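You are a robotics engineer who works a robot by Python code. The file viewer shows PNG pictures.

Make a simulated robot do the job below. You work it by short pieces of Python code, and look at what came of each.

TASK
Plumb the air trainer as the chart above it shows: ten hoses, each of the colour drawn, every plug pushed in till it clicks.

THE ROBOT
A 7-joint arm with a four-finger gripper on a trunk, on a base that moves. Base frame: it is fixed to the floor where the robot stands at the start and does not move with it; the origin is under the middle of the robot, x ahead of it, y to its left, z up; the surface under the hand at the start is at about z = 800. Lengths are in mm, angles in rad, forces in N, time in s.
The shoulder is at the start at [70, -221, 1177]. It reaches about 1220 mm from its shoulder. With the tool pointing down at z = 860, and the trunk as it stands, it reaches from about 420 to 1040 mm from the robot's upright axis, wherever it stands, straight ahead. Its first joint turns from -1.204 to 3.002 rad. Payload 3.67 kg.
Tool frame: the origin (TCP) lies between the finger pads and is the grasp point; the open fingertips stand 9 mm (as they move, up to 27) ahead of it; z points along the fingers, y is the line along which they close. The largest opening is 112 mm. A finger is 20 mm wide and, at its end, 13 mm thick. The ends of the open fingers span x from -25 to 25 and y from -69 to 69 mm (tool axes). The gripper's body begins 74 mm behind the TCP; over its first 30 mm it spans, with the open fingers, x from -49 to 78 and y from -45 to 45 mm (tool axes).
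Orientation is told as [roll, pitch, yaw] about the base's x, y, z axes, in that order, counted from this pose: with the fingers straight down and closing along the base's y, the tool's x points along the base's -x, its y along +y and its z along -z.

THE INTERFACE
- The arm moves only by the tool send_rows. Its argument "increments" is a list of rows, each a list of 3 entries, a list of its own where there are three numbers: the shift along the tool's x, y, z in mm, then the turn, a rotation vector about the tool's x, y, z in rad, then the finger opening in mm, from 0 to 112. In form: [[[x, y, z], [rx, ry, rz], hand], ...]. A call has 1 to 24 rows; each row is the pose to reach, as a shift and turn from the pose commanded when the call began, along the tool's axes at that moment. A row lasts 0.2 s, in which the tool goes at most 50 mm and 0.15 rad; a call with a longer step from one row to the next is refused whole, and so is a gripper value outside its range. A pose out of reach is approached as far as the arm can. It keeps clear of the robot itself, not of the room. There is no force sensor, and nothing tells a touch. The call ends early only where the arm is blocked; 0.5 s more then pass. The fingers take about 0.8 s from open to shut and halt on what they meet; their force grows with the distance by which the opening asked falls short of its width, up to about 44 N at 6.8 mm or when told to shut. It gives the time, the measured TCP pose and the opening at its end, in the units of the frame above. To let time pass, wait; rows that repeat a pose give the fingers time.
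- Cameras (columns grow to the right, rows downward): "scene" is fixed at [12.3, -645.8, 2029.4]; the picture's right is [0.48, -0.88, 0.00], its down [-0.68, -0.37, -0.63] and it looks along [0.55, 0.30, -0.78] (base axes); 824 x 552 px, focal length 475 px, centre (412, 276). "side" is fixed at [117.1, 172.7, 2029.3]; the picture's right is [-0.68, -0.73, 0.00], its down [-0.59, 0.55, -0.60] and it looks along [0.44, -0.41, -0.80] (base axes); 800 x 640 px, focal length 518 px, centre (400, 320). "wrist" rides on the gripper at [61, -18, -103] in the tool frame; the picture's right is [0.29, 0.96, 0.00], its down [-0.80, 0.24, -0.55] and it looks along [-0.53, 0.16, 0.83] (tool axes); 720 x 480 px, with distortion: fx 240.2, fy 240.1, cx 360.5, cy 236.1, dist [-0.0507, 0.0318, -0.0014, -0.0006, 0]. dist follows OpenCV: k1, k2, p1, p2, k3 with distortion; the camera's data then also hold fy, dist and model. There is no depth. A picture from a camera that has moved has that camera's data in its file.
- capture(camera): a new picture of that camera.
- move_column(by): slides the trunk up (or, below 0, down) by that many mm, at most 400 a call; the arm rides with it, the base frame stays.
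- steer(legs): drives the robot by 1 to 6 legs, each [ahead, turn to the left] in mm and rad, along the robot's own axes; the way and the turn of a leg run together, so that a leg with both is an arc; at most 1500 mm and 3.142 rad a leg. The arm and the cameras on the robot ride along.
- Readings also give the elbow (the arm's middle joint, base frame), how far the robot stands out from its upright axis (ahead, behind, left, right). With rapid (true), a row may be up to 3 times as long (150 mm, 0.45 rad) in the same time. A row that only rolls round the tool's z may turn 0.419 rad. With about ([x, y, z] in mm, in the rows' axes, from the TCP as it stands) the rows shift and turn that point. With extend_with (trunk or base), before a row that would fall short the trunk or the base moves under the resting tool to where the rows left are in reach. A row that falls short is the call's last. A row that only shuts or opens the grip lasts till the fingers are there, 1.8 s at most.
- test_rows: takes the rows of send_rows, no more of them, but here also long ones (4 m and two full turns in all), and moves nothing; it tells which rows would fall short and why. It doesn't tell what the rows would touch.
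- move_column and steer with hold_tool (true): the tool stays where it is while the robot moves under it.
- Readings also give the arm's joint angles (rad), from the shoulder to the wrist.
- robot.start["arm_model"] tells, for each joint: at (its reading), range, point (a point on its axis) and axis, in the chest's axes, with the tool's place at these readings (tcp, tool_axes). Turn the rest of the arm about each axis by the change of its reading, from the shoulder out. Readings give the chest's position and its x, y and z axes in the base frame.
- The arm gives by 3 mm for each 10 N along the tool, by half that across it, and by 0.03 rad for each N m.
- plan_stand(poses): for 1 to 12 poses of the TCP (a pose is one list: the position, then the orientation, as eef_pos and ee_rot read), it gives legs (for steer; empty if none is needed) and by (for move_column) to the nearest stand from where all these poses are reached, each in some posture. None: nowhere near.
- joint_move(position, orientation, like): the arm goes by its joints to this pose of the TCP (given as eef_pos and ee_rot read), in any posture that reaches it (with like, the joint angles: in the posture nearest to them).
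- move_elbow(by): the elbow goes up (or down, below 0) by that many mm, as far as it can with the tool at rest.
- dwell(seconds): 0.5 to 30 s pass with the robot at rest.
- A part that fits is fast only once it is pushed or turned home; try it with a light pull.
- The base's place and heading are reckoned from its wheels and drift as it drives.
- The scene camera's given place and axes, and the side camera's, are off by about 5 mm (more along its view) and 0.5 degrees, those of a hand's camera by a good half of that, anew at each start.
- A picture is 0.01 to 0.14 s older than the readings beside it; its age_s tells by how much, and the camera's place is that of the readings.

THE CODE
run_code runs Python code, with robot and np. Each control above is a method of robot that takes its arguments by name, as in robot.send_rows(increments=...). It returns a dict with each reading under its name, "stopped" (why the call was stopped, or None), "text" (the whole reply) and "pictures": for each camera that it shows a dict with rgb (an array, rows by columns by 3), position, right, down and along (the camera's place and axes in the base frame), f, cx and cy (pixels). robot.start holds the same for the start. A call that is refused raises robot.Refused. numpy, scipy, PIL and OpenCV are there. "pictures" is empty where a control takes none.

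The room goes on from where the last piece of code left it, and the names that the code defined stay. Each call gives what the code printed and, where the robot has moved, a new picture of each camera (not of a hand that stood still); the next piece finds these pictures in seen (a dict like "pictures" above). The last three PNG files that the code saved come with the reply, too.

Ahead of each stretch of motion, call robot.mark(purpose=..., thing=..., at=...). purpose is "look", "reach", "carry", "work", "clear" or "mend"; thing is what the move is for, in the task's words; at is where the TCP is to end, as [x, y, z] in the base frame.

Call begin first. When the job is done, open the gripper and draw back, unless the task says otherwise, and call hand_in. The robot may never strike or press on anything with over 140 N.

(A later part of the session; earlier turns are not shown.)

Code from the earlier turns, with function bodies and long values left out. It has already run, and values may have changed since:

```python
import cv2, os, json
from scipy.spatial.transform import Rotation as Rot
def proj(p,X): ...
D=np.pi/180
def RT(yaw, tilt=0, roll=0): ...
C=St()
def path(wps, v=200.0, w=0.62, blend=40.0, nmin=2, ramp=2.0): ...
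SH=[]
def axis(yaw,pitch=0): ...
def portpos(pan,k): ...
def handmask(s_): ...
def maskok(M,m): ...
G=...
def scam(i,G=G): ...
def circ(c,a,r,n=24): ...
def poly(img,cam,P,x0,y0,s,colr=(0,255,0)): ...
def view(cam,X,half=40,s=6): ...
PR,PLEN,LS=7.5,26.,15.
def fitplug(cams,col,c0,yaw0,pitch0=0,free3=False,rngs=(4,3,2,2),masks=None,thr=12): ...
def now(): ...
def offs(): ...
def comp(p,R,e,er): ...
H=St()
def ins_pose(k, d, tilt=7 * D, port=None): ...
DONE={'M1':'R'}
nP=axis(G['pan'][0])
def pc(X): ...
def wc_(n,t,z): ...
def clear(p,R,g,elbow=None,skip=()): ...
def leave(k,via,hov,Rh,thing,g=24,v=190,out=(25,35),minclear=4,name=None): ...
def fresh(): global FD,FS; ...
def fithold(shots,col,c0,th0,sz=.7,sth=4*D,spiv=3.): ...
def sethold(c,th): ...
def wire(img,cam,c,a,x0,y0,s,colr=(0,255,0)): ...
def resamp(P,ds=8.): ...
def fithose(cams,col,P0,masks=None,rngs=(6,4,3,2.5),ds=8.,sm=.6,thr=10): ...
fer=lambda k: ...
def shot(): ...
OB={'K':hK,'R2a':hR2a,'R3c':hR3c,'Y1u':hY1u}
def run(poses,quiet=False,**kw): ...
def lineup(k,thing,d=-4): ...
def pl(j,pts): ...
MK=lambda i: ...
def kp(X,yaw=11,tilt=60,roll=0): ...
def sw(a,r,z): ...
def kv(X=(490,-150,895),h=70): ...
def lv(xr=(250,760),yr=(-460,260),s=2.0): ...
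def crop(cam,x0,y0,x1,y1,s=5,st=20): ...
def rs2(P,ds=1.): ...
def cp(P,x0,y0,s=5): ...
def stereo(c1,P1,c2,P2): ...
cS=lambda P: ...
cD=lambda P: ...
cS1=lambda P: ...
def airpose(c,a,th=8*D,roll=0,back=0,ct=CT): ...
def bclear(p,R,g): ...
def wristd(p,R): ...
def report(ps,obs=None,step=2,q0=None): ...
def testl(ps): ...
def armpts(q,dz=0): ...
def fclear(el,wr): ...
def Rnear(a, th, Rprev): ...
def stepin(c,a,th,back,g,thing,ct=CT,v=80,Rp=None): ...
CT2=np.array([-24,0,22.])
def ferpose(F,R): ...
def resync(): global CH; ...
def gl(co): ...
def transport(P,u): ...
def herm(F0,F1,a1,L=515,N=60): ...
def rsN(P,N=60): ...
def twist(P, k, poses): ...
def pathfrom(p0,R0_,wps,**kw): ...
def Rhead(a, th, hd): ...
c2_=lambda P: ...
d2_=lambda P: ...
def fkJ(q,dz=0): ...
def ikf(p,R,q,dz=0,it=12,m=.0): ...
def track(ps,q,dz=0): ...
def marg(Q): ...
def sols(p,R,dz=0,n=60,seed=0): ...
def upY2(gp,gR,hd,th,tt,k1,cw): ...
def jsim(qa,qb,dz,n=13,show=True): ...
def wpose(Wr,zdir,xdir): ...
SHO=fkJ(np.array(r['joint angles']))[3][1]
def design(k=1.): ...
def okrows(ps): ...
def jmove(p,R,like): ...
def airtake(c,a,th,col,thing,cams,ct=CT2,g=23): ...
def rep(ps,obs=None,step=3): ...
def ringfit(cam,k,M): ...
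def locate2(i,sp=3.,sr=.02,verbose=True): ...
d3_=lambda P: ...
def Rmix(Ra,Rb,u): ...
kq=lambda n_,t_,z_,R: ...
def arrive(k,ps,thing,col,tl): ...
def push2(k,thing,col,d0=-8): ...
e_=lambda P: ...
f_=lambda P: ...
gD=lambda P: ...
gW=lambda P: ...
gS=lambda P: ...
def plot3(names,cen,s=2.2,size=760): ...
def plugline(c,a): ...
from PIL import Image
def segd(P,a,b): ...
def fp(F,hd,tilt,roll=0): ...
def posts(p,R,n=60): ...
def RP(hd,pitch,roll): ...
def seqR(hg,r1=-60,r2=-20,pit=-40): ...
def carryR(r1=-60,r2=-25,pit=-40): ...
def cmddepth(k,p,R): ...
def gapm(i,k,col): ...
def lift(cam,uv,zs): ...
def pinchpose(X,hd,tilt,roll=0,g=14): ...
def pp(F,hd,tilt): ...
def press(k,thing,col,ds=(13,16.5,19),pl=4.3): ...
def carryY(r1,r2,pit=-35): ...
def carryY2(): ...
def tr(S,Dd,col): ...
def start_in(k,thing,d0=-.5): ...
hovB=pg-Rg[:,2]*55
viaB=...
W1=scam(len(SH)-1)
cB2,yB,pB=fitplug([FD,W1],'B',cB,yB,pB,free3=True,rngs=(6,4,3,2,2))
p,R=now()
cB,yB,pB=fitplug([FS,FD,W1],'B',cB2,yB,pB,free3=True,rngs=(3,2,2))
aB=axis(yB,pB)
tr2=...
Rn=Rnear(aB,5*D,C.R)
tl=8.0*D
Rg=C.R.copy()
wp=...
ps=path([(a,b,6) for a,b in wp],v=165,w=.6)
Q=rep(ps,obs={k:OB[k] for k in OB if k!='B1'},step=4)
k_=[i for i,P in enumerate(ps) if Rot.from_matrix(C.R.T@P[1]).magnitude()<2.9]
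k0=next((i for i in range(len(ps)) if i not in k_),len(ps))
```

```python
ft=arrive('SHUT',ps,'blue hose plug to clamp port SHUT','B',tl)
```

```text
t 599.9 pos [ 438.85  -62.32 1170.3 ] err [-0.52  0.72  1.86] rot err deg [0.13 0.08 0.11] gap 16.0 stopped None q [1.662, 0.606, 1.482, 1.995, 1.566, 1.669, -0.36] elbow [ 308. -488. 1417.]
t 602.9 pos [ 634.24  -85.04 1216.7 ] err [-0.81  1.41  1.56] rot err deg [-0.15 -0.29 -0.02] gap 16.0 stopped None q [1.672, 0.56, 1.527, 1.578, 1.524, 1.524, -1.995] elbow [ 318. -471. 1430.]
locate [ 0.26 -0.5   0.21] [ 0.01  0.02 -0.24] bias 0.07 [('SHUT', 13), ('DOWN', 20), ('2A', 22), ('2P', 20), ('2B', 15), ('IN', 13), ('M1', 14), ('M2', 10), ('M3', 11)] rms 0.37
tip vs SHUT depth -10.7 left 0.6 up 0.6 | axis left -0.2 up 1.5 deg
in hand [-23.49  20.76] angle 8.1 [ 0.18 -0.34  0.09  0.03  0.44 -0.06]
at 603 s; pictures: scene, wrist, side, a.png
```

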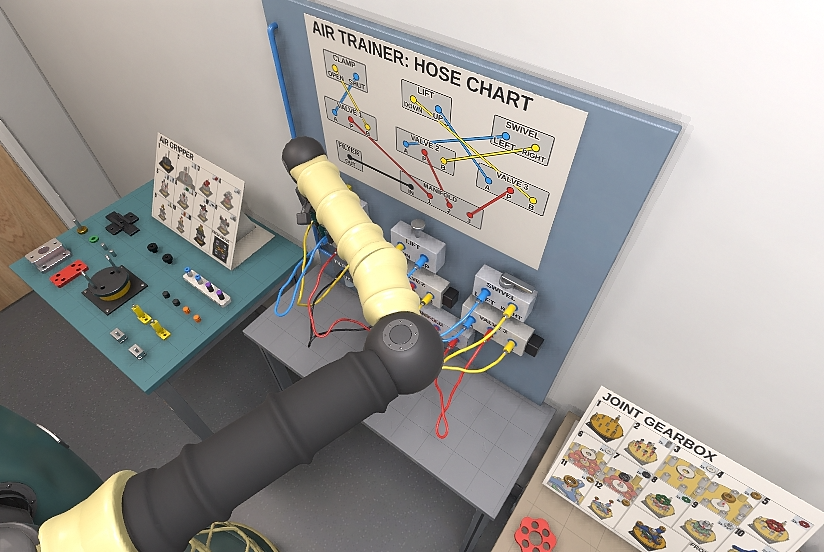

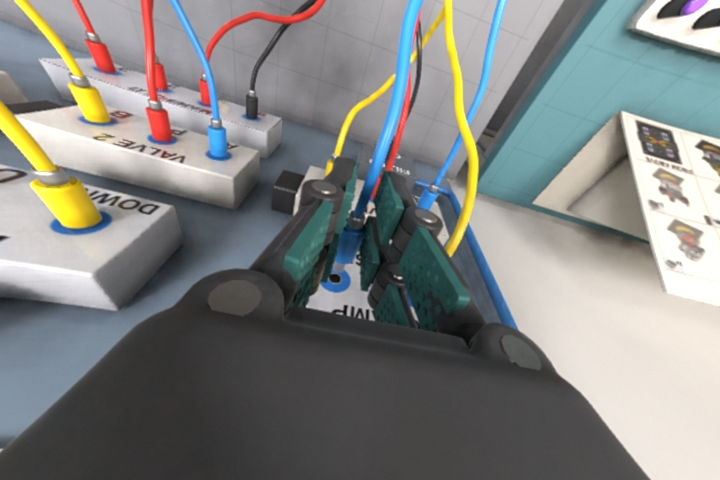

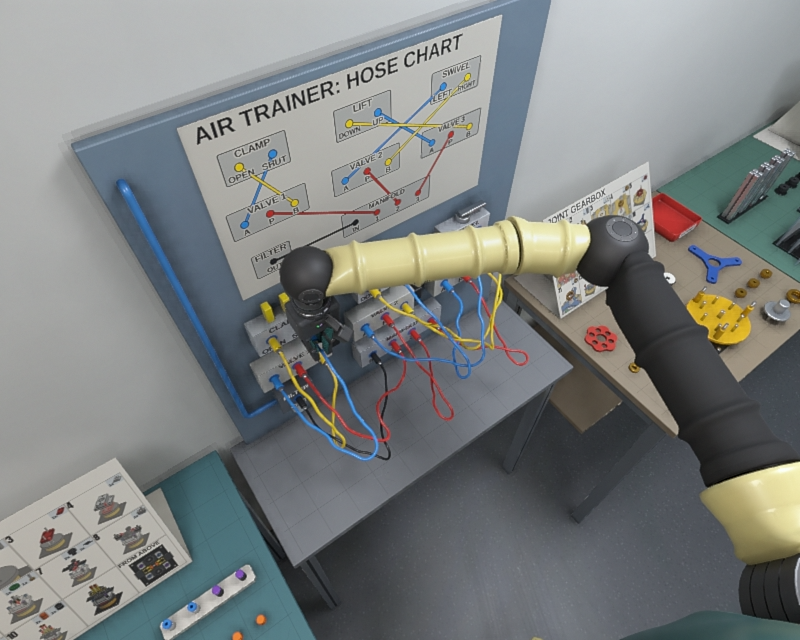

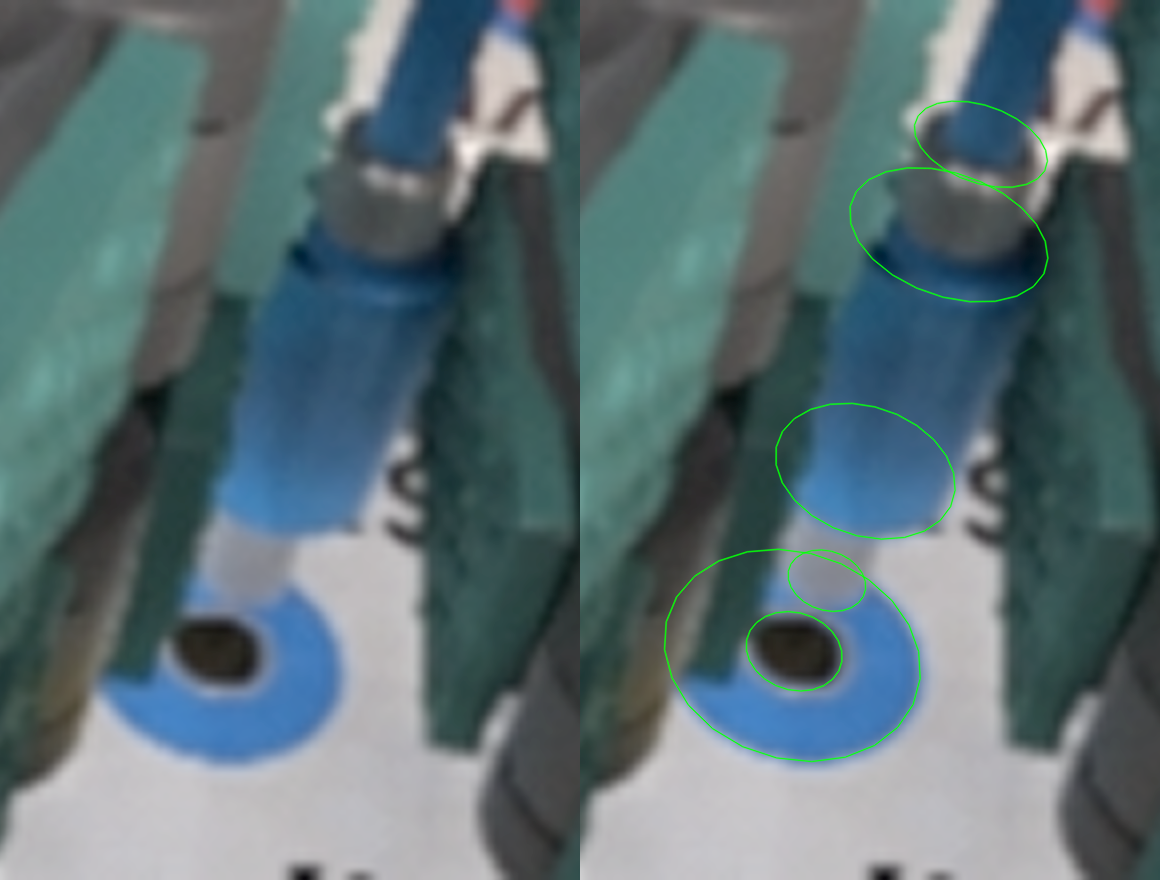

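```python
sethold(*ft); H.tilt=9.2*D
lineup('SHUT','blue hose plug to clamp port SHUT',-4)
print(fithold([len(SH)-1],'B',H.c.copy(),H.th,sz=.7,sth=3*D),H.e)
```

```text
locate [-0.05  0.31 -0.08] [-0.01  0.04 -0.12] bias 0.07 [('SHUT', 13), ('DOWN', 20), ('2A', 22), ('2P', 20), ('2B', 18), ('IN', 16), ('M1', 15)] rms 0.33
tip vs SHUT depth -3.9 left -0.7 up -1.0 | axis left -0.2 up 0.5 deg
in hand [-23.5  20.7] angle 7.8 [ 0.24 -0.25 -0.   -0.04 -0.11 -0.  ]
(array([-23.5,   0. ,  20.7]), np.float64(0.13604322569291818)) [ 0.53  0.18 -0.03]
at 604 s; pictures: scene, wrist, side, a.png
```

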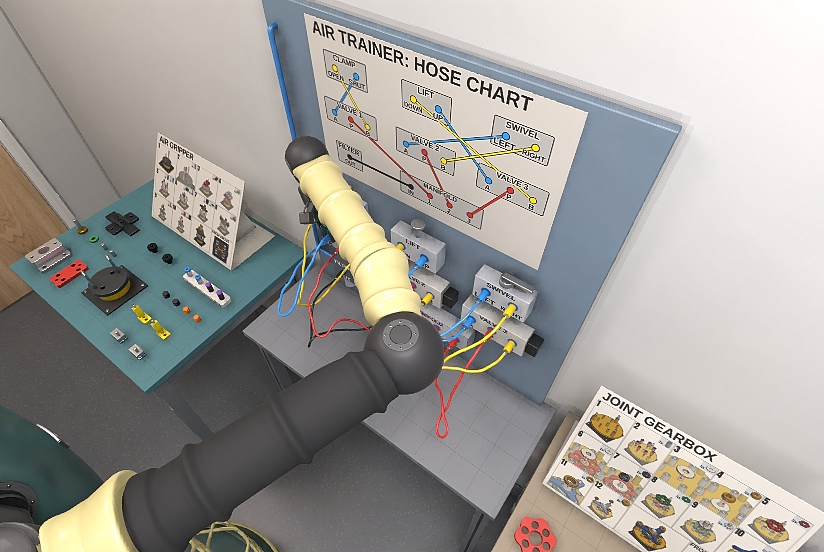

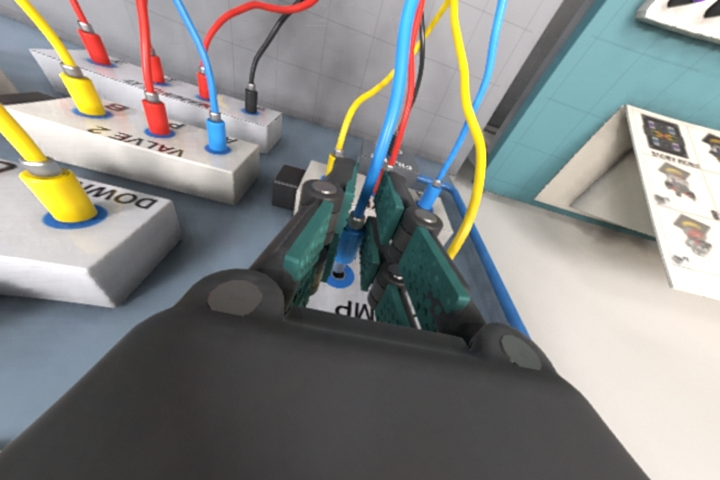

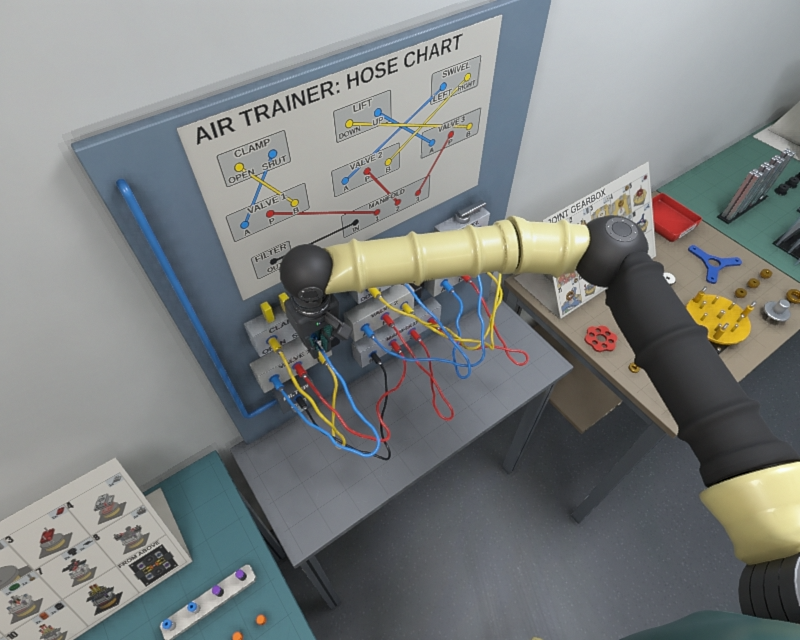

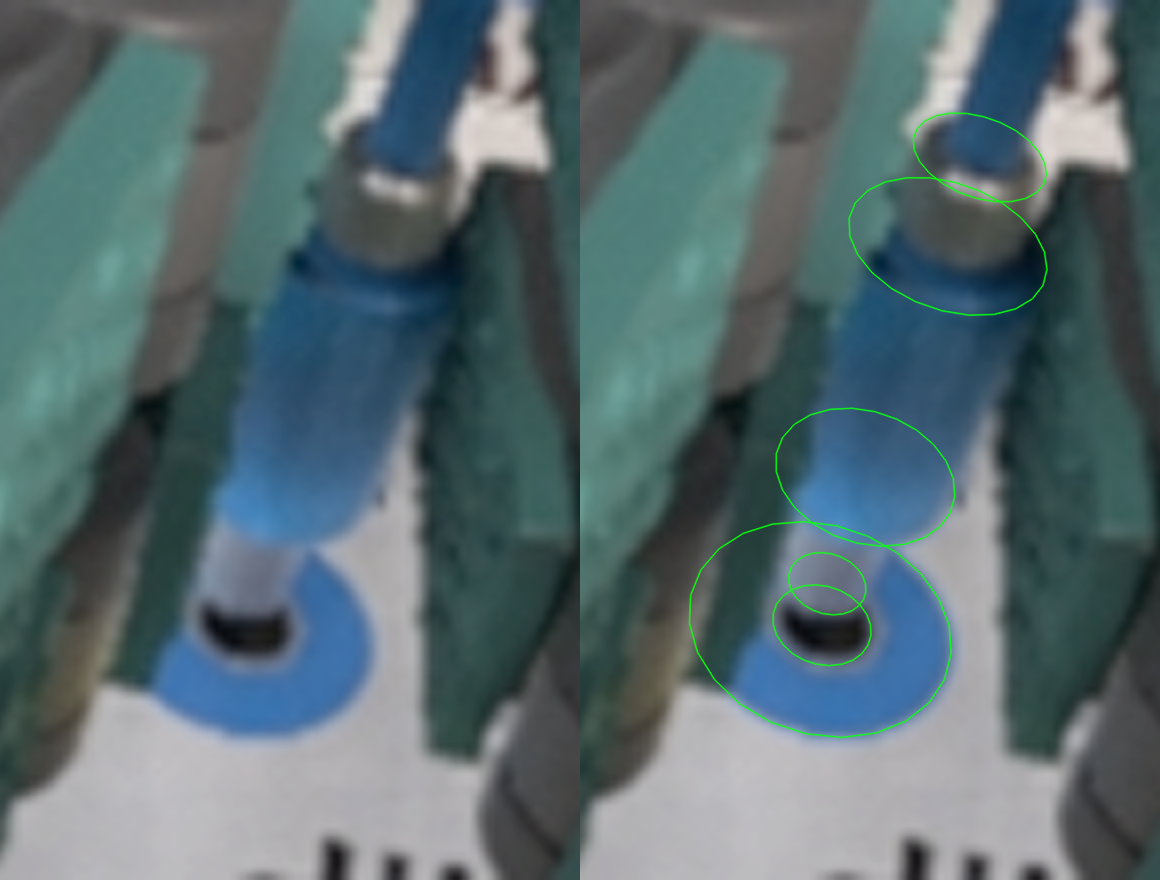

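```python
print(now()[0]-C.p, H.e); H.e=H.e-np.array([0,0,.3])
if start_in('SHUT','blue hose plug in clamp port SHUT',-2):
    press('SHUT','blue hose plug in clamp port SHUT','B',ds=(13,16.5,19.3),pl=4.0)
```

```text
[ 0.58 -0.13  0.05] [ 0.53  0.18 -0.03]
tip vs SHUT depth 7.3 left 0.9 up 0.1 | axis left 0.3 up 0.9 deg
los 7.412535918924477
tip vs SHUT depth 14.2 left 0.7 up 0.1 | axis left 0.2 up 0.4 deg
los 14.31340603690878 raw cmd 18.902866103244477
tip vs SHUT depth 14.2 left 0.6 up 0.0 | axis left 0.2 up 1.1 deg
los 14.285509824396438 raw cmd 10.24855332276973
holds
at 607 s; pictures: scene, wrist, side, a.png
```

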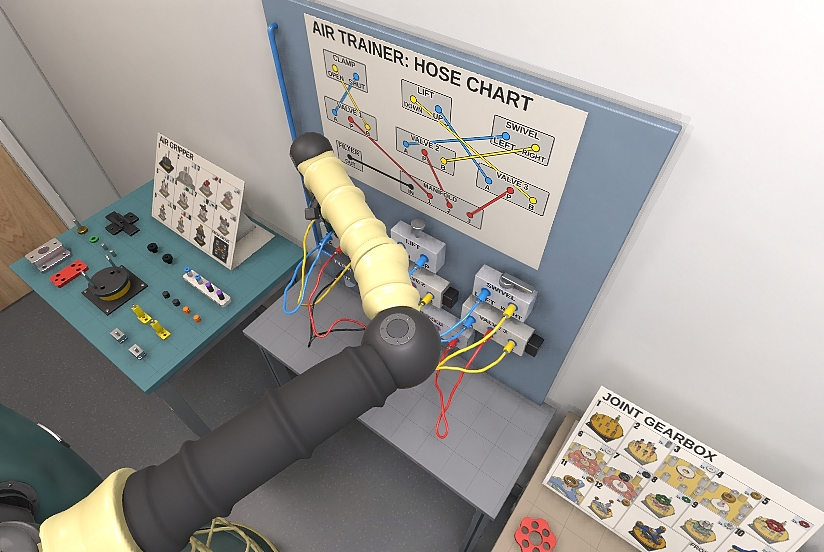

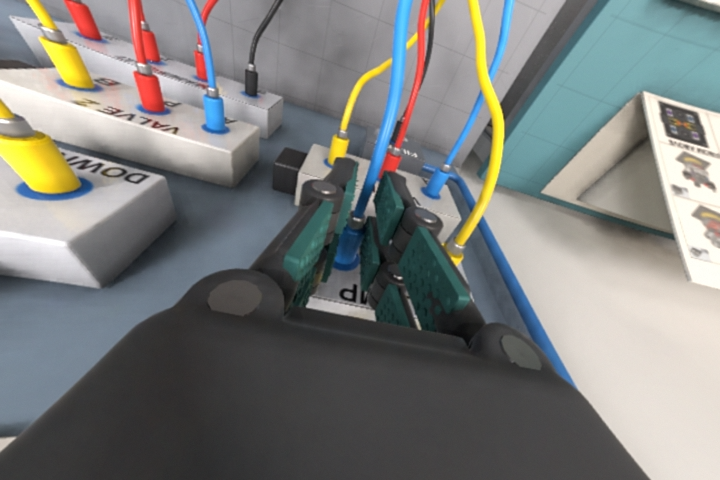

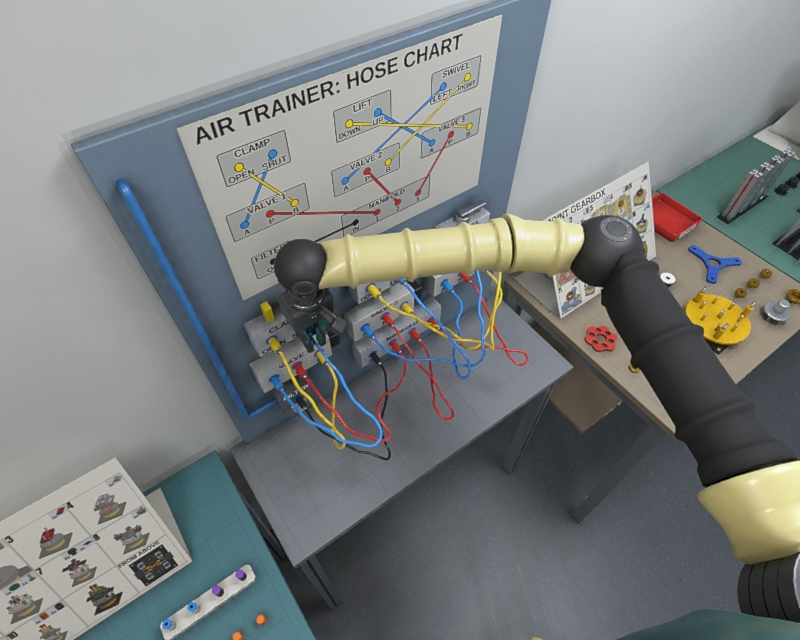

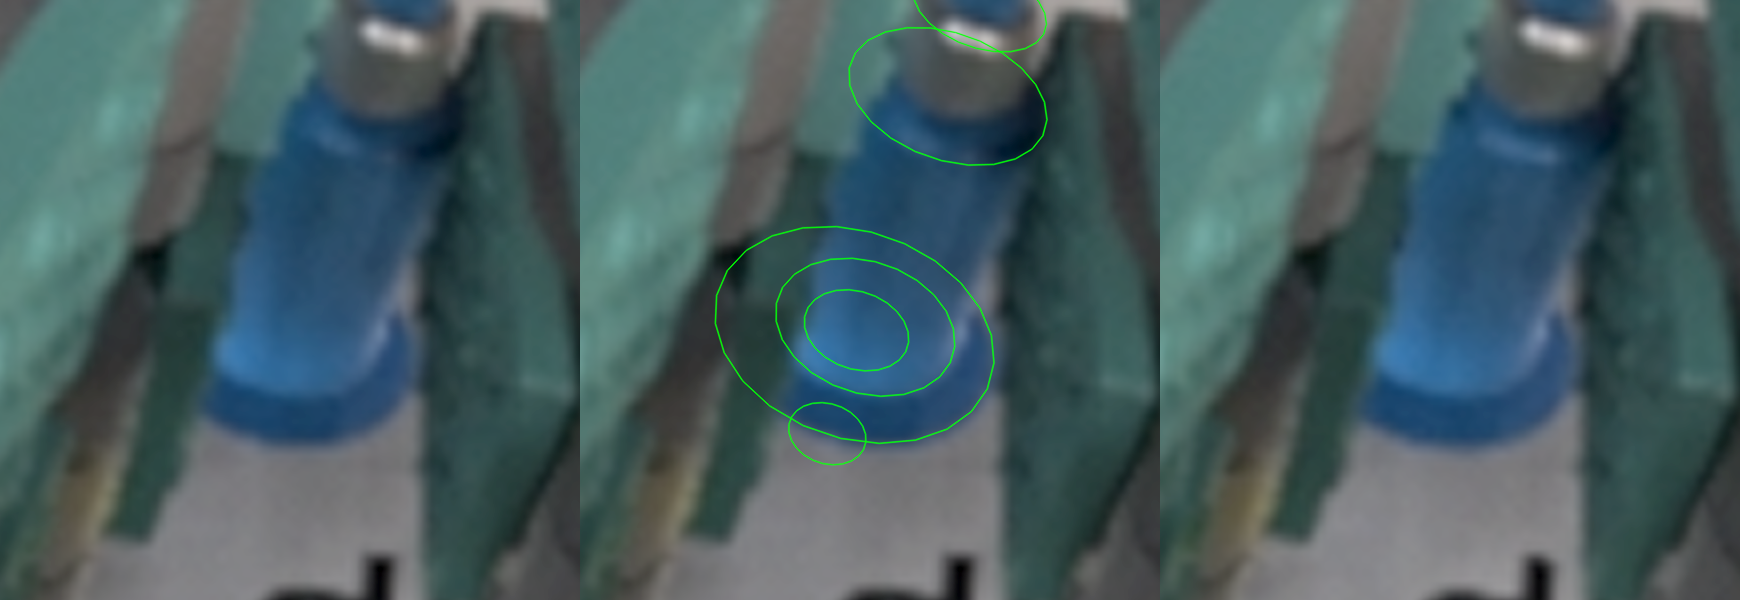

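```python
p_,R_=comp(*ins_pose('SHUT',H.home,H.tilt),H.e,H.er)
endp=wc_(-345,90,1215); Re_=RT(-7.5*D,10*D)
ps=pathfrom(p_,R_,[(p_-nP*25+[0,0,38],R_,27),(wc_(-200,170,1275),R_,50),(endp,Re_,80)],v=190)
ps=[(a,b,max(g,27)) for a,b,g in ps]
OB['B1']=resamp(np.array([wc_(*q) for q in [(-35,197,1199),(-90,200,1195),(-150,205,1170),(-210,215,1120),(-250,235,1060),(-235,265,1020),(-160,285,1025),(-90,285,1062),(-35,285,1073)]]),8.)
Q=rep(ps[2:],step=2); print(min(fclear(*armpts(q)) for q in Q),min(round(np.linalg.norm(armpts(q)[1]-SHO)) for q in Q)); assert okrows(ps)
robot.mark(purpose='clear',thing='blue hose plug in clamp port SHUT',at=endp.tolist())
run([(p_,R_,16),(p_,R_,27)],quiet=True); run(ps); shot(); fresh()
Image.fromarray(crop(FS,260,170,570,450,s=5,st=50)).save('a.png')
Image.fromarray(crop(FD,230,190,550,480,s=5,st=50)).save('b.png')
```

```text
[ 594.  -89. 1260.] [ 1.73  0.61  1.54  1.7   1.55  1.56 -1.93] 0.0 [ 303. -492. 1449.] (36.7, 'tip', 'B1') (428.8, 'tip', 'bench')
[ 520.  -95. 1270.] [ 1.76  0.69  1.56  1.89  1.58  1.59 -1.81] 0.0 [ 280. -525. 1457.] (66.2, 'tip', 'B1') (440.3, 'tip', 'bench')
[ 452. -114. 1257.] [ 1.76  0.78  1.56  2.08  1.58  1.58 -1.72] 0.0 [ 252. -561. 1451.] (90.1, 'tip', 'B1') (428.3, 'tip', 'bench')
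[ 386. -139. 1232.] [ 1.74  0.87  1.54  2.25  1.55  1.57 -1.64] 0.0 [ 219. -598. 1439.] (121.3, 'tip', 'B1') (407.5, 'tip', 'bench')
[ 343. -156. 1215.] [ 1.73  0.94  1.53  2.36  1.53  1.56 -1.59] 0.0 [ 196. -620. 1430.] (130.3, 'tip', 'B2') (399.4, 'tip', 'bench')
rows 9 margin 0.16 max step 0.1 panel (53.2, 'tip', 'plugSHUT', 0) hose (36.7, 'tip', 'B1', 0) bench (399.4, 'tip', 'bench')
(233, 'B1') 452
every row is in reach
t 610.5 pos [ 346.63 -158.39 1218.2 ] err [ 3.22 -2.41  3.2 ] rot err deg [-0.01 -0.08  0.22] gap 79.7 stopped None q [1.726, 0.935, 1.541, 2.349, 1.527, 1.569, -1.604] elbow [ 195. -620. 1430.]
at 611 s; pictures: scene, wrist, side, a.png, b.png
```

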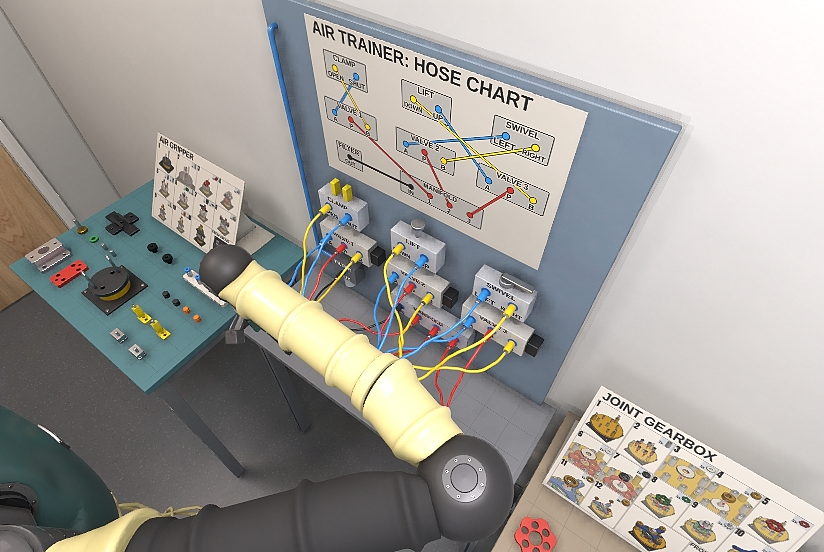

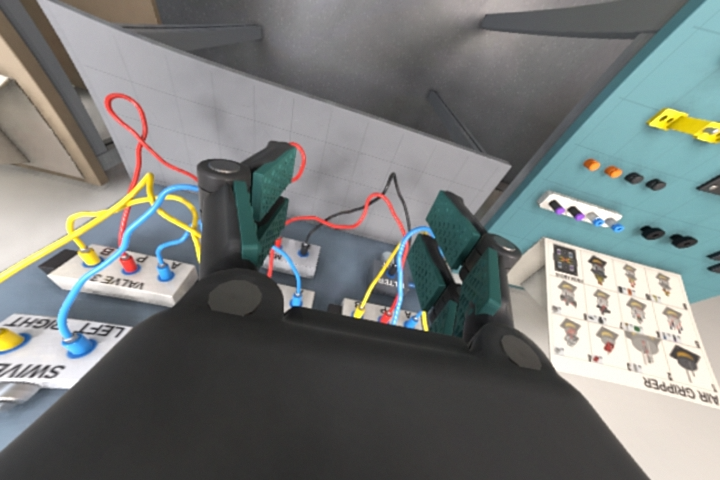

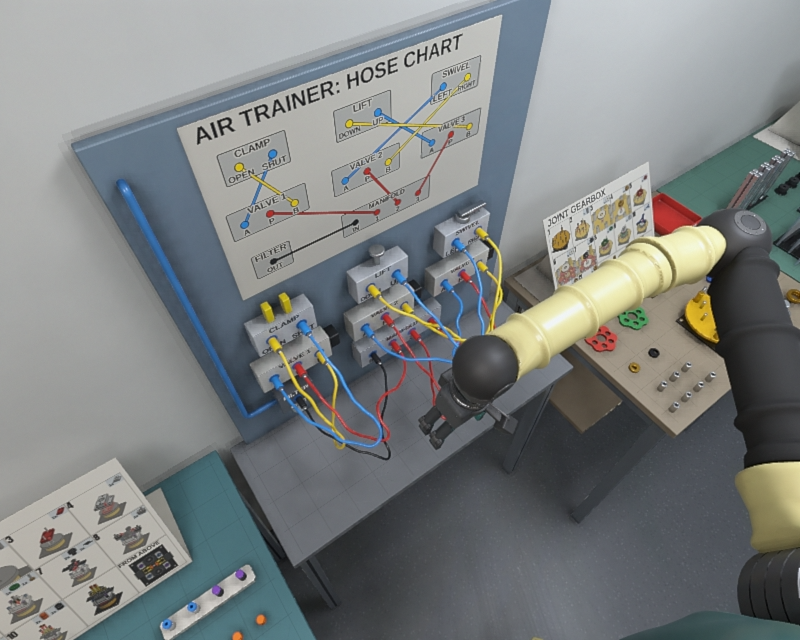

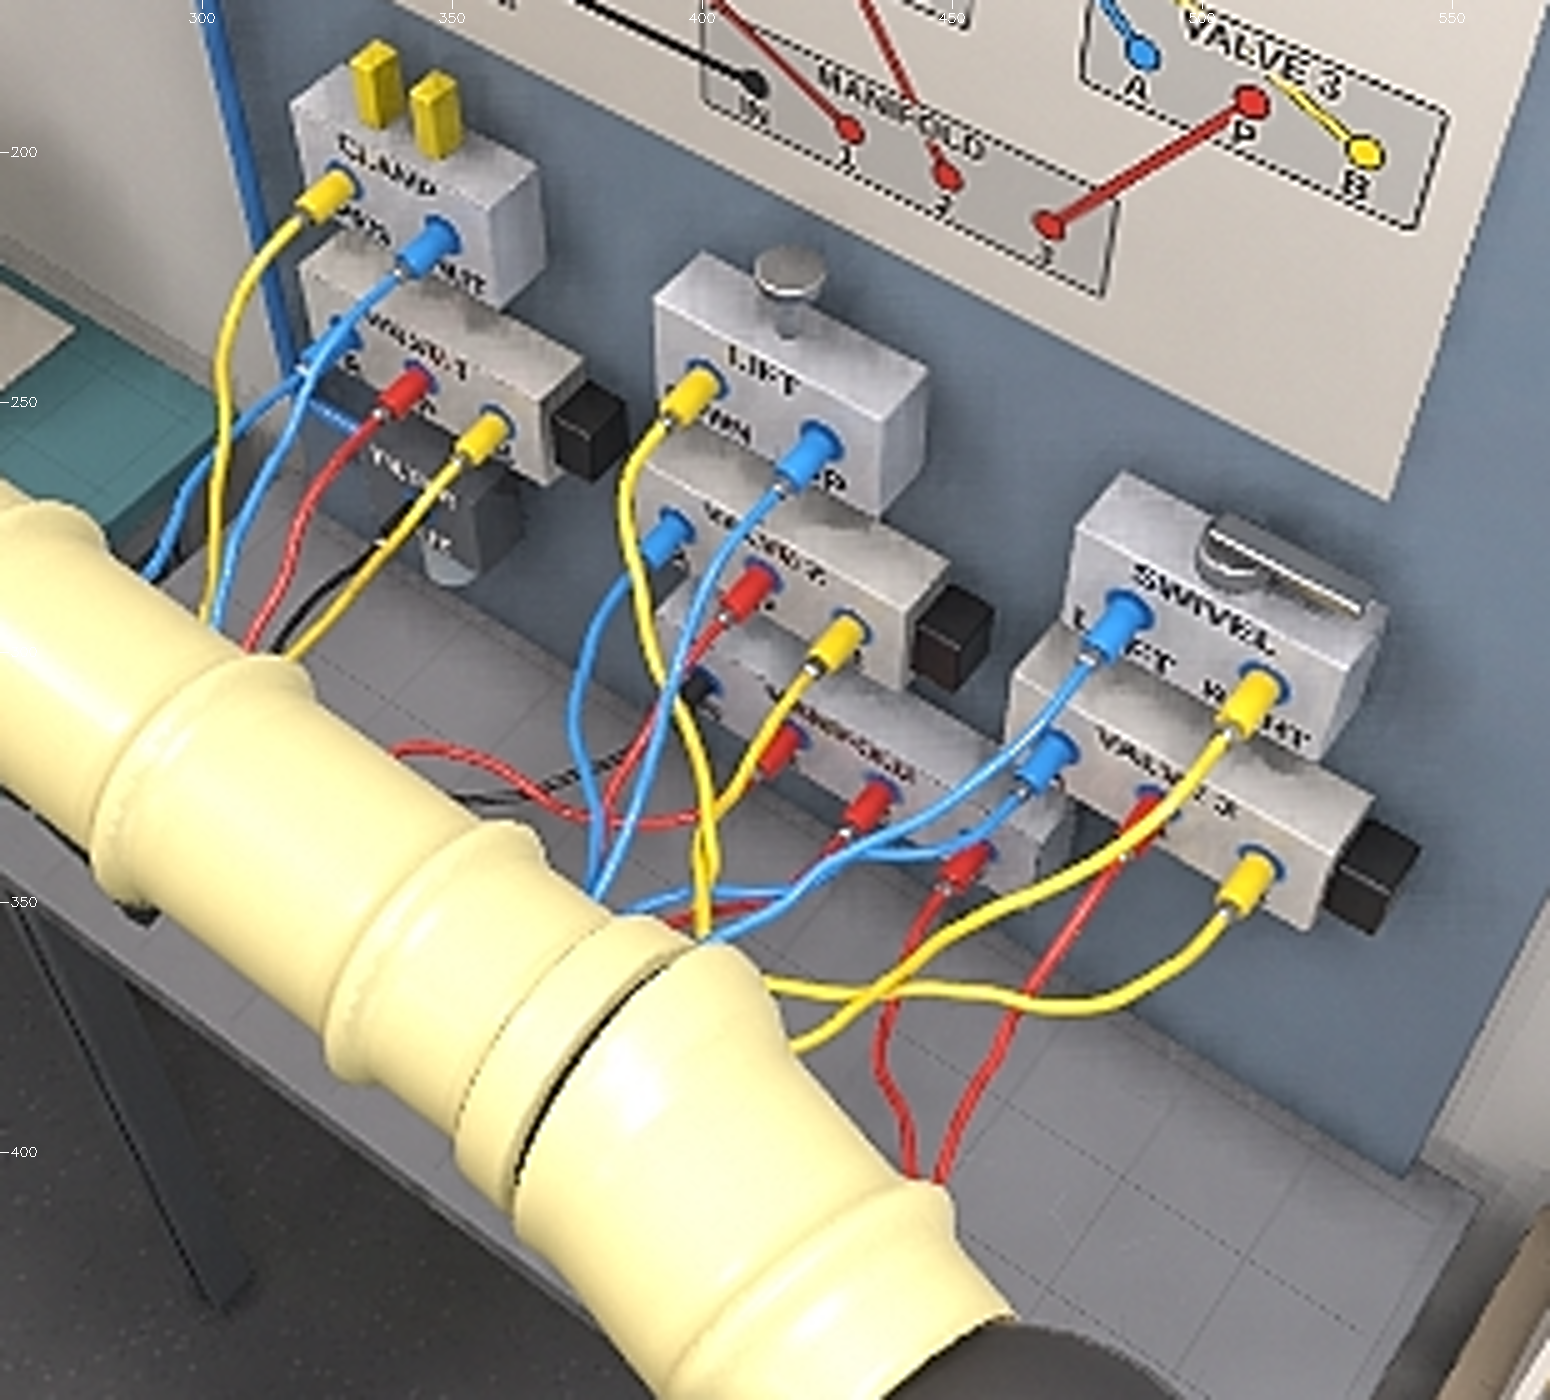

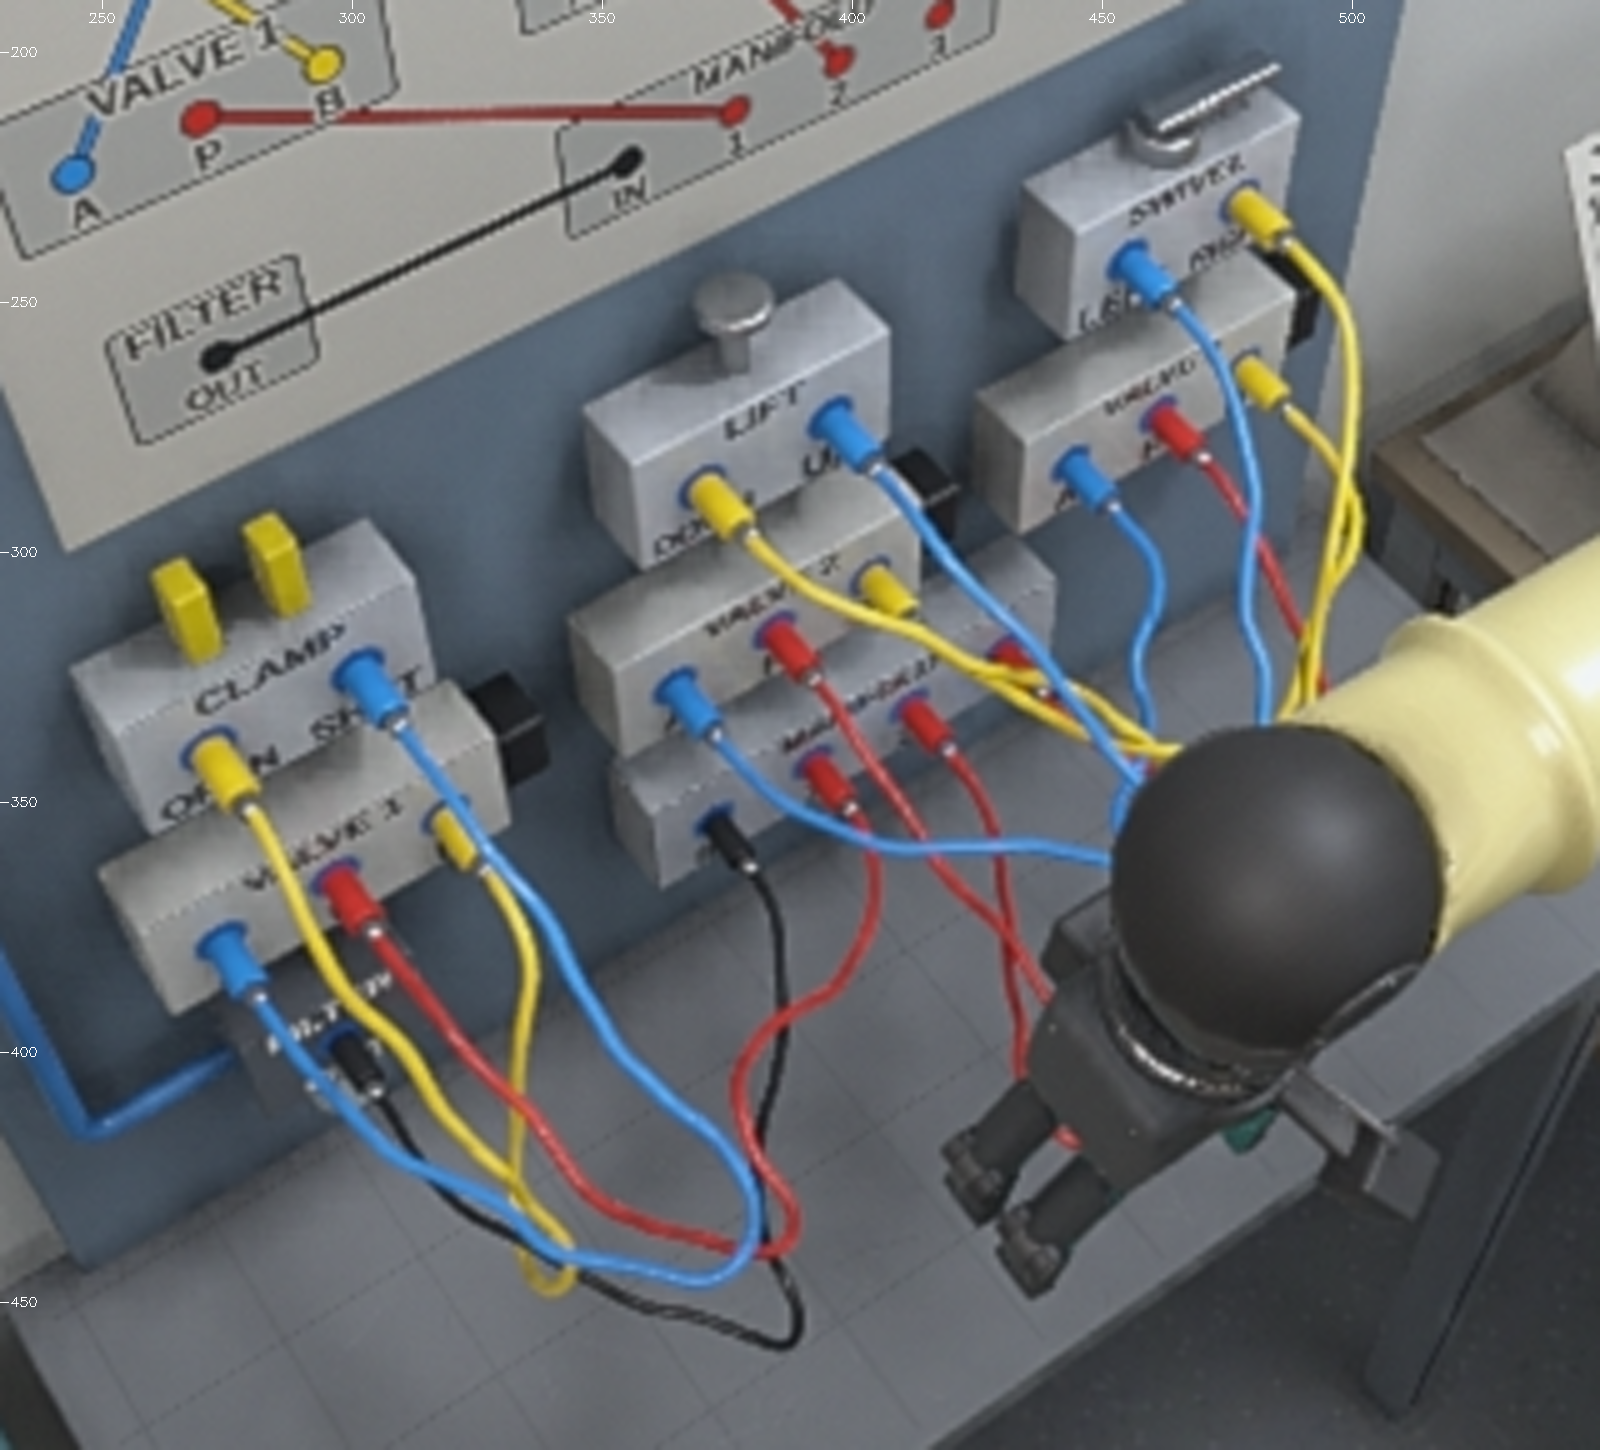

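```python
W9=scam(len(SH)-1)
cols=dict(DONE); print(len(cols))
# seat depth of each plug from both fixed cameras: ferrule end against the port
for k in ['Y2','Y3','B2','B3']:
    P=OB[k]; ends=[min(cols,key=lambda c:np.linalg.norm(fer(c)-e)) for e in (P[0],P[-1])]
    print(k,ends,np.round(pc(resamp(P,45.))).astype(int).tolist())
def ovl(cam,box,s,names):
    im=crop(cam,*box,s=s,st=50)
    for k,c in names:
        for q in resamp(OB[k],12.):
            u=(proj(cam,q)-box[:2]+.5)*s; cv2.circle(im,tuple(u.astype(int)),2,c,-1)
    return im
nm=[('Y2',(255,0,255)),('Y3',(0,0,0))]
Image.fromarray(np.hstack([ovl(FS,(370,230,540,390),5,nm),ovl(FD,(360,210,520,370),5,nm)])).save('a.png')
Image.fromarray(ovl(W9,(0,140,320,380),4,nm)).save('b.png')
```

```text
20
Y2 ['2B', 'RIGHT'] [[-35, -53, 1071], [-79, -61, 1080], [-124, -70, 1086], [-165, -87, 1099], [-199, -115, 1106], [-210, -144, 1073], [-181, -172, 1068], [-157, -190, 1102], [-140, -210, 1140], [-113, -237, 1165], [-80, -258, 1191], [-36, -264, 1201]]
Y3 ['DOWN', '3B'] [[-31, 32, 1199], [-73, 24, 1194], [-101, -4, 1178], [-121, -30, 1150], [-137, -64, 1129], [-159, -85, 1099], [-185, -105, 1073], [-182, -146, 1074], [-162, -184, 1082], [-136, -218, 1080], [-115, -256, 1077], [-79, -278, 1075], [-36, -284, 1073]]
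B2 ['3A', 'UP'] [[-36, -175, 1073], [-81, -172, 1068], [-119, -148, 1064], [-153, -118, 1060], [-190, -92, 1056], [-229, -70, 1065], [-262, -53, 1090], [-247, -53, 1128], [-209, -55, 1152], [-167, -49, 1169], [-125, -40, 1184], [-81, -35, 1197], [-36, -33, 1199]]
B3 ['2A', 'LEFT'] [[-34, 55, 1073], [-80, 48, 1068], [-121, 26, 1068], [-151, -9, 1073], [-186, -39, 1081], [-223, -67, 1086], [-219, -105, 1100], [-186, -130, 1122], [-148, -149, 1142], [-118, -175, 1165], [-80, -192, 1186], [-38, -197, 1205]]
at 611 s; pictures: a.png, b.png
```

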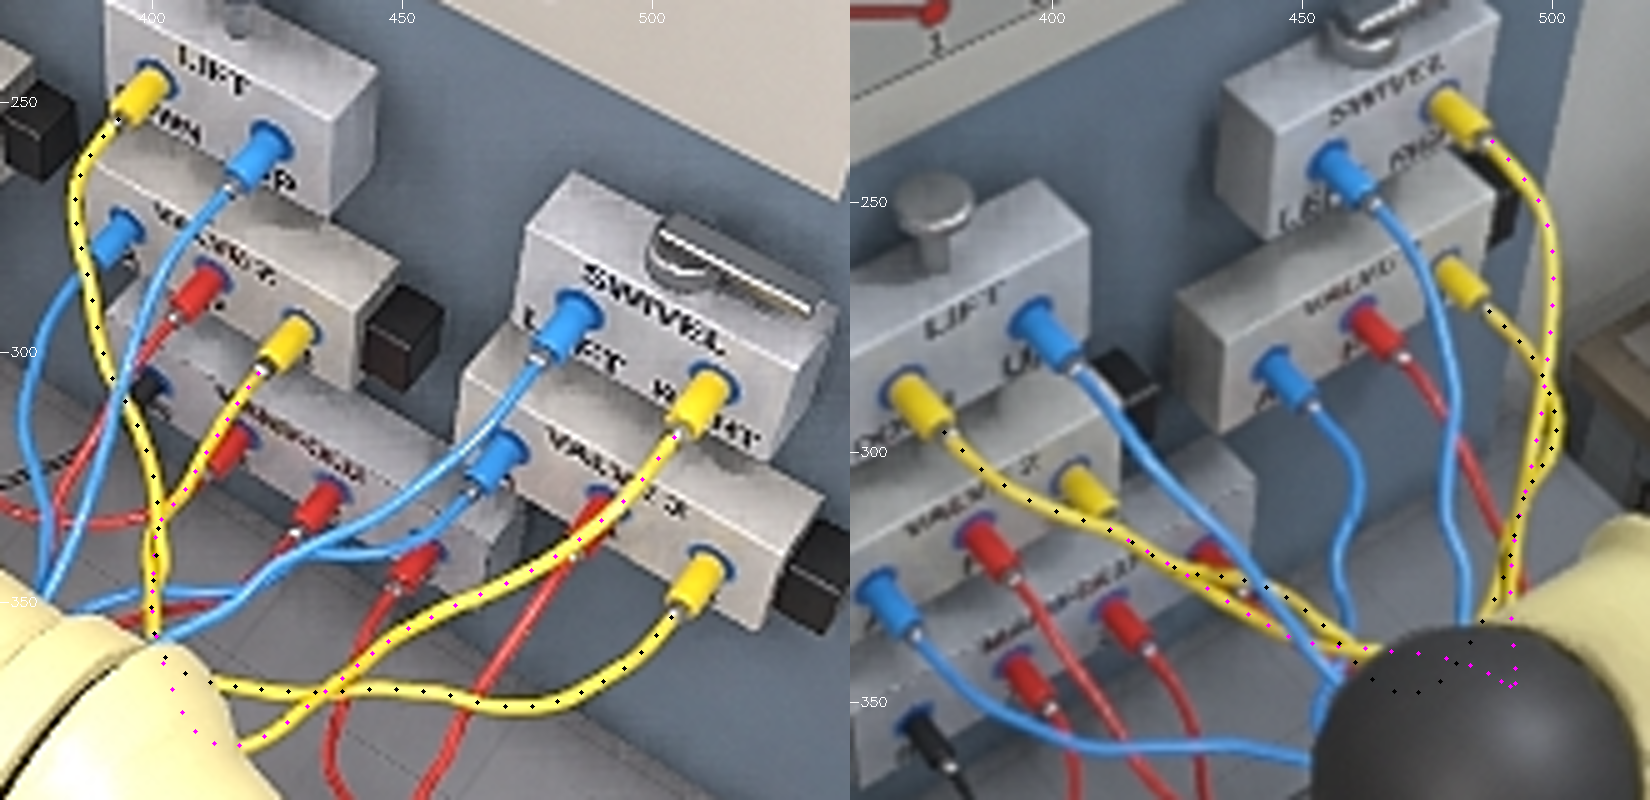

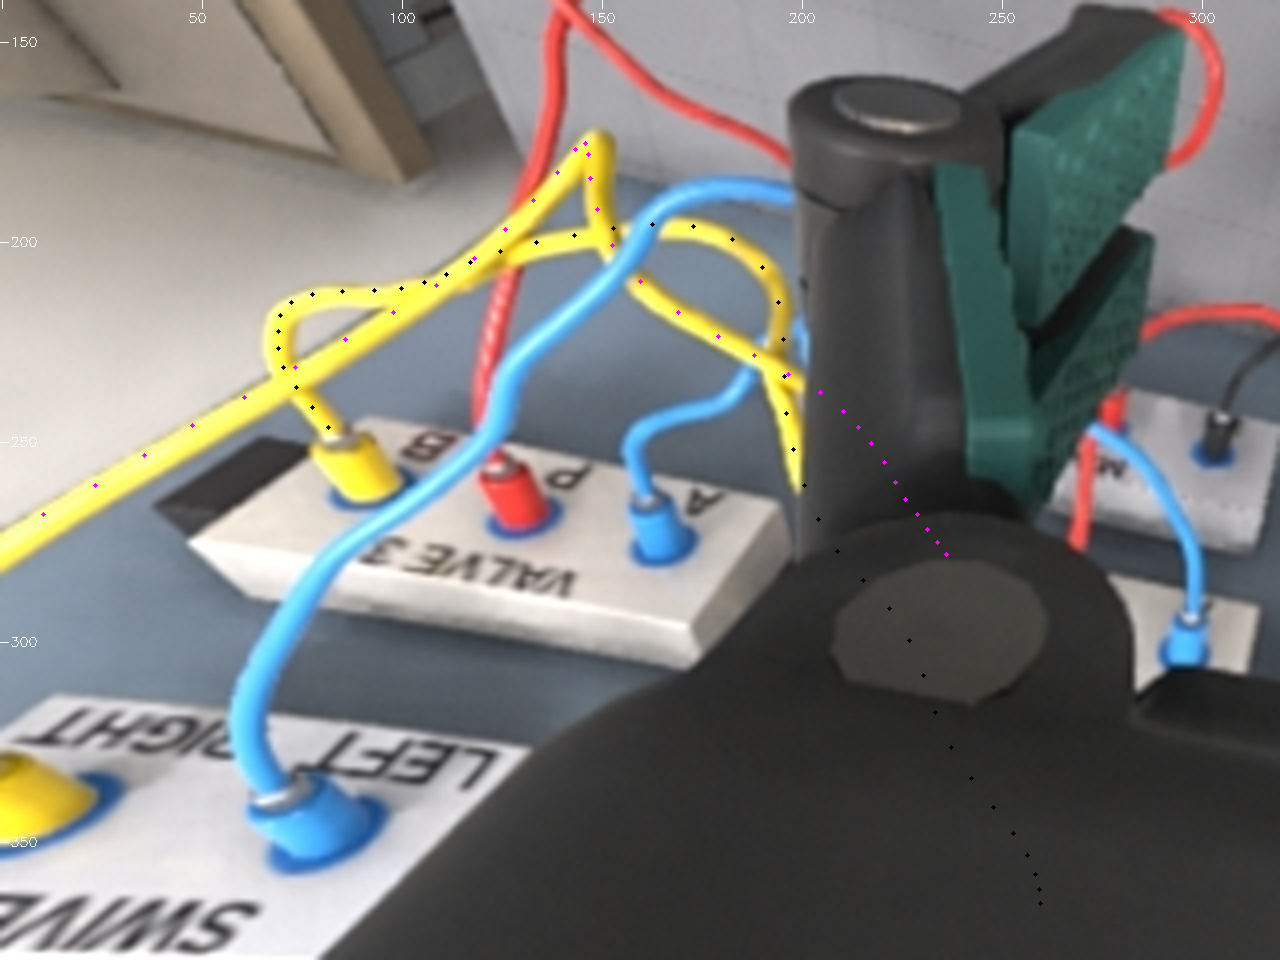

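```python
import io,contextlib
def seat(k,cams,masks):
    c0=portpos(G['pan'],k)+nP*(13.4-PLEN/2-LS)
    with contextlib.redirect_stdout(io.StringIO()):
        c,y,p=fitplug(cams,cols[k],c0,G['pan'][0],0.,free3=False,rngs=(3,2,2),masks=masks)
    return (c-c0)@nP
idx=[i for i in range(205,len(SH))]
tiles=[]
for k in ['2A','2P','2B','DOWN','1B','1P','1A','OPEN','M1','IN','M2','OUT']:
    P=portpos(G['pan'],k); best=[]
    for i in idx:
        cam=scam(i); v=P-nP*13-cam['position']; u=proj(cam,P-nP*13)
        if v@cam['along']>40 and 25<u[0]<695 and 25<u[1]<455 and SH[i]['last']['time']>595 and maskok(handmask(SH[i]),u[None])[0]: best.append((np.linalg.norm(v),i))
    if not best: continue
    i=min(best)[1]; cam=scam(i); im,(x0,y0,s)=view(cam,P-nP*13,26,6); im=np.ascontiguousarray(im)
    wire(im,cam,P+nP*(13.4-PLEN/2-LS),nP,x0,y0,s); poly(im,cam,circ(P,nP,11.),x0,y0,s,(255,0,255)); cv2.putText(im,k,(4,18),0,.6,(255,255,255),2); tiles.append(im)
while len(tiles)%4: tiles.append(np.zeros_like(tiles[0]))
Image.fromarray(np.vstack([np.hstack(tiles[j:j+4]) for j in range(0,len(tiles),4)])).save('a.png')
for k in cols:
    if cols[k]!='K':
        try: print(k,round(seat(k,[FS,FD],None),1),end=' | ')
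        except Exception as e: print(k,'x',end=' | ')
```

```text
M1 -1.0 | 1B 0.1 | M2 0.0 | M3 -1.2 | 2P 0.9 | 3P 0.4 | 2A 3.3 | 3B 0.9 | 2B -2.8 | 3A 3.6 | DOWN -1.5 | RIGHT -0.8 | LEFT 3.9 | UP 3.7 | 1P 0.8 | 1A 3.6 | OPEN -0.8 | SHUT 4.0 |
at 611 s; pictures: a.png
```

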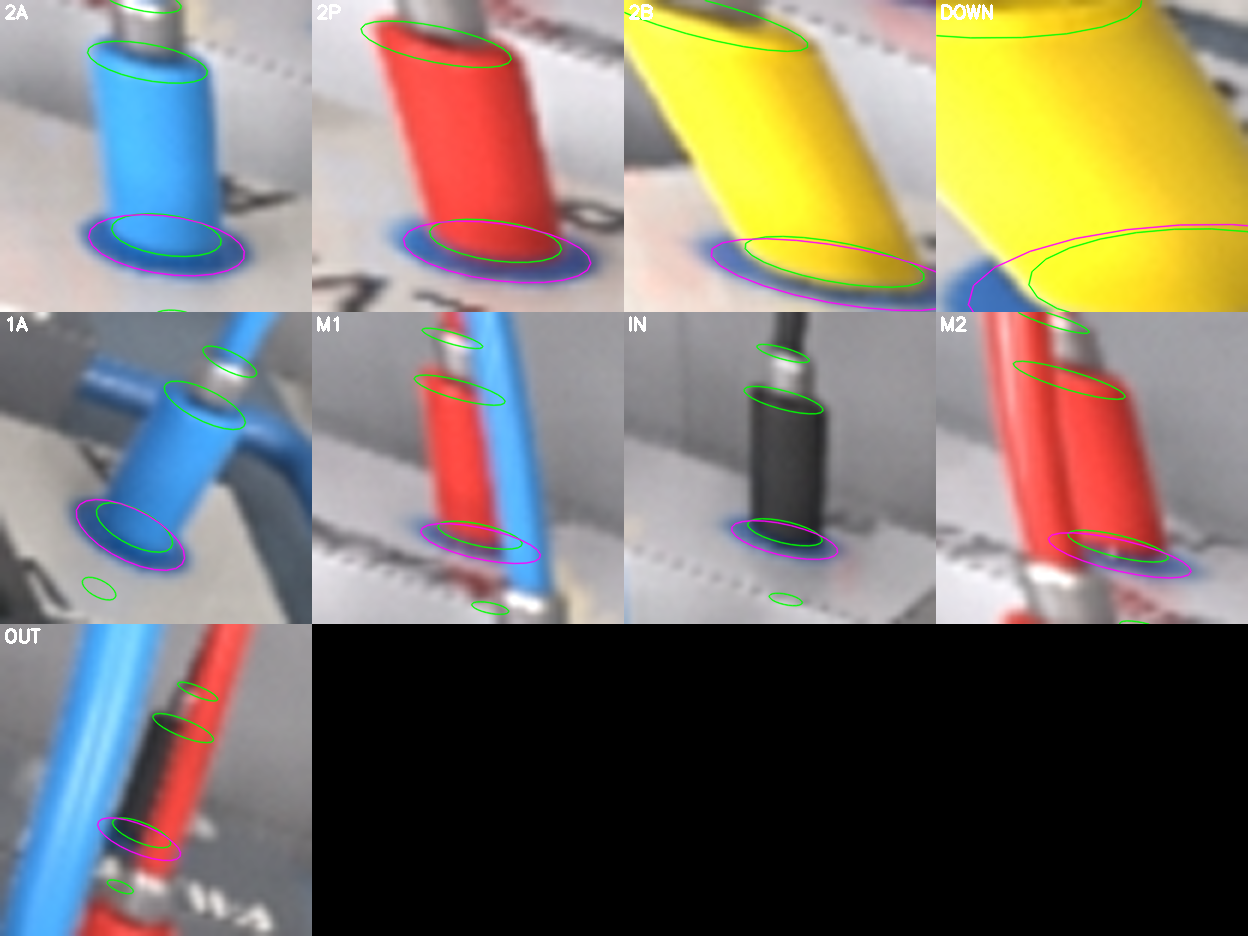

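```python
S0=robot.start['pictures']
Image.fromarray(np.hstack([S0['scene']['rgb'],FS['rgb']])).save('a.png')
Image.fromarray(np.hstack([S0['side']['rgb'],FD['rgb']])).save('b.png')
print(C.last['finger_gap'],now()[0])
```

```text
79.7 [ 346.72 -157.96 1218.5 ]
at 611 s; pictures: a.png, b.png
```

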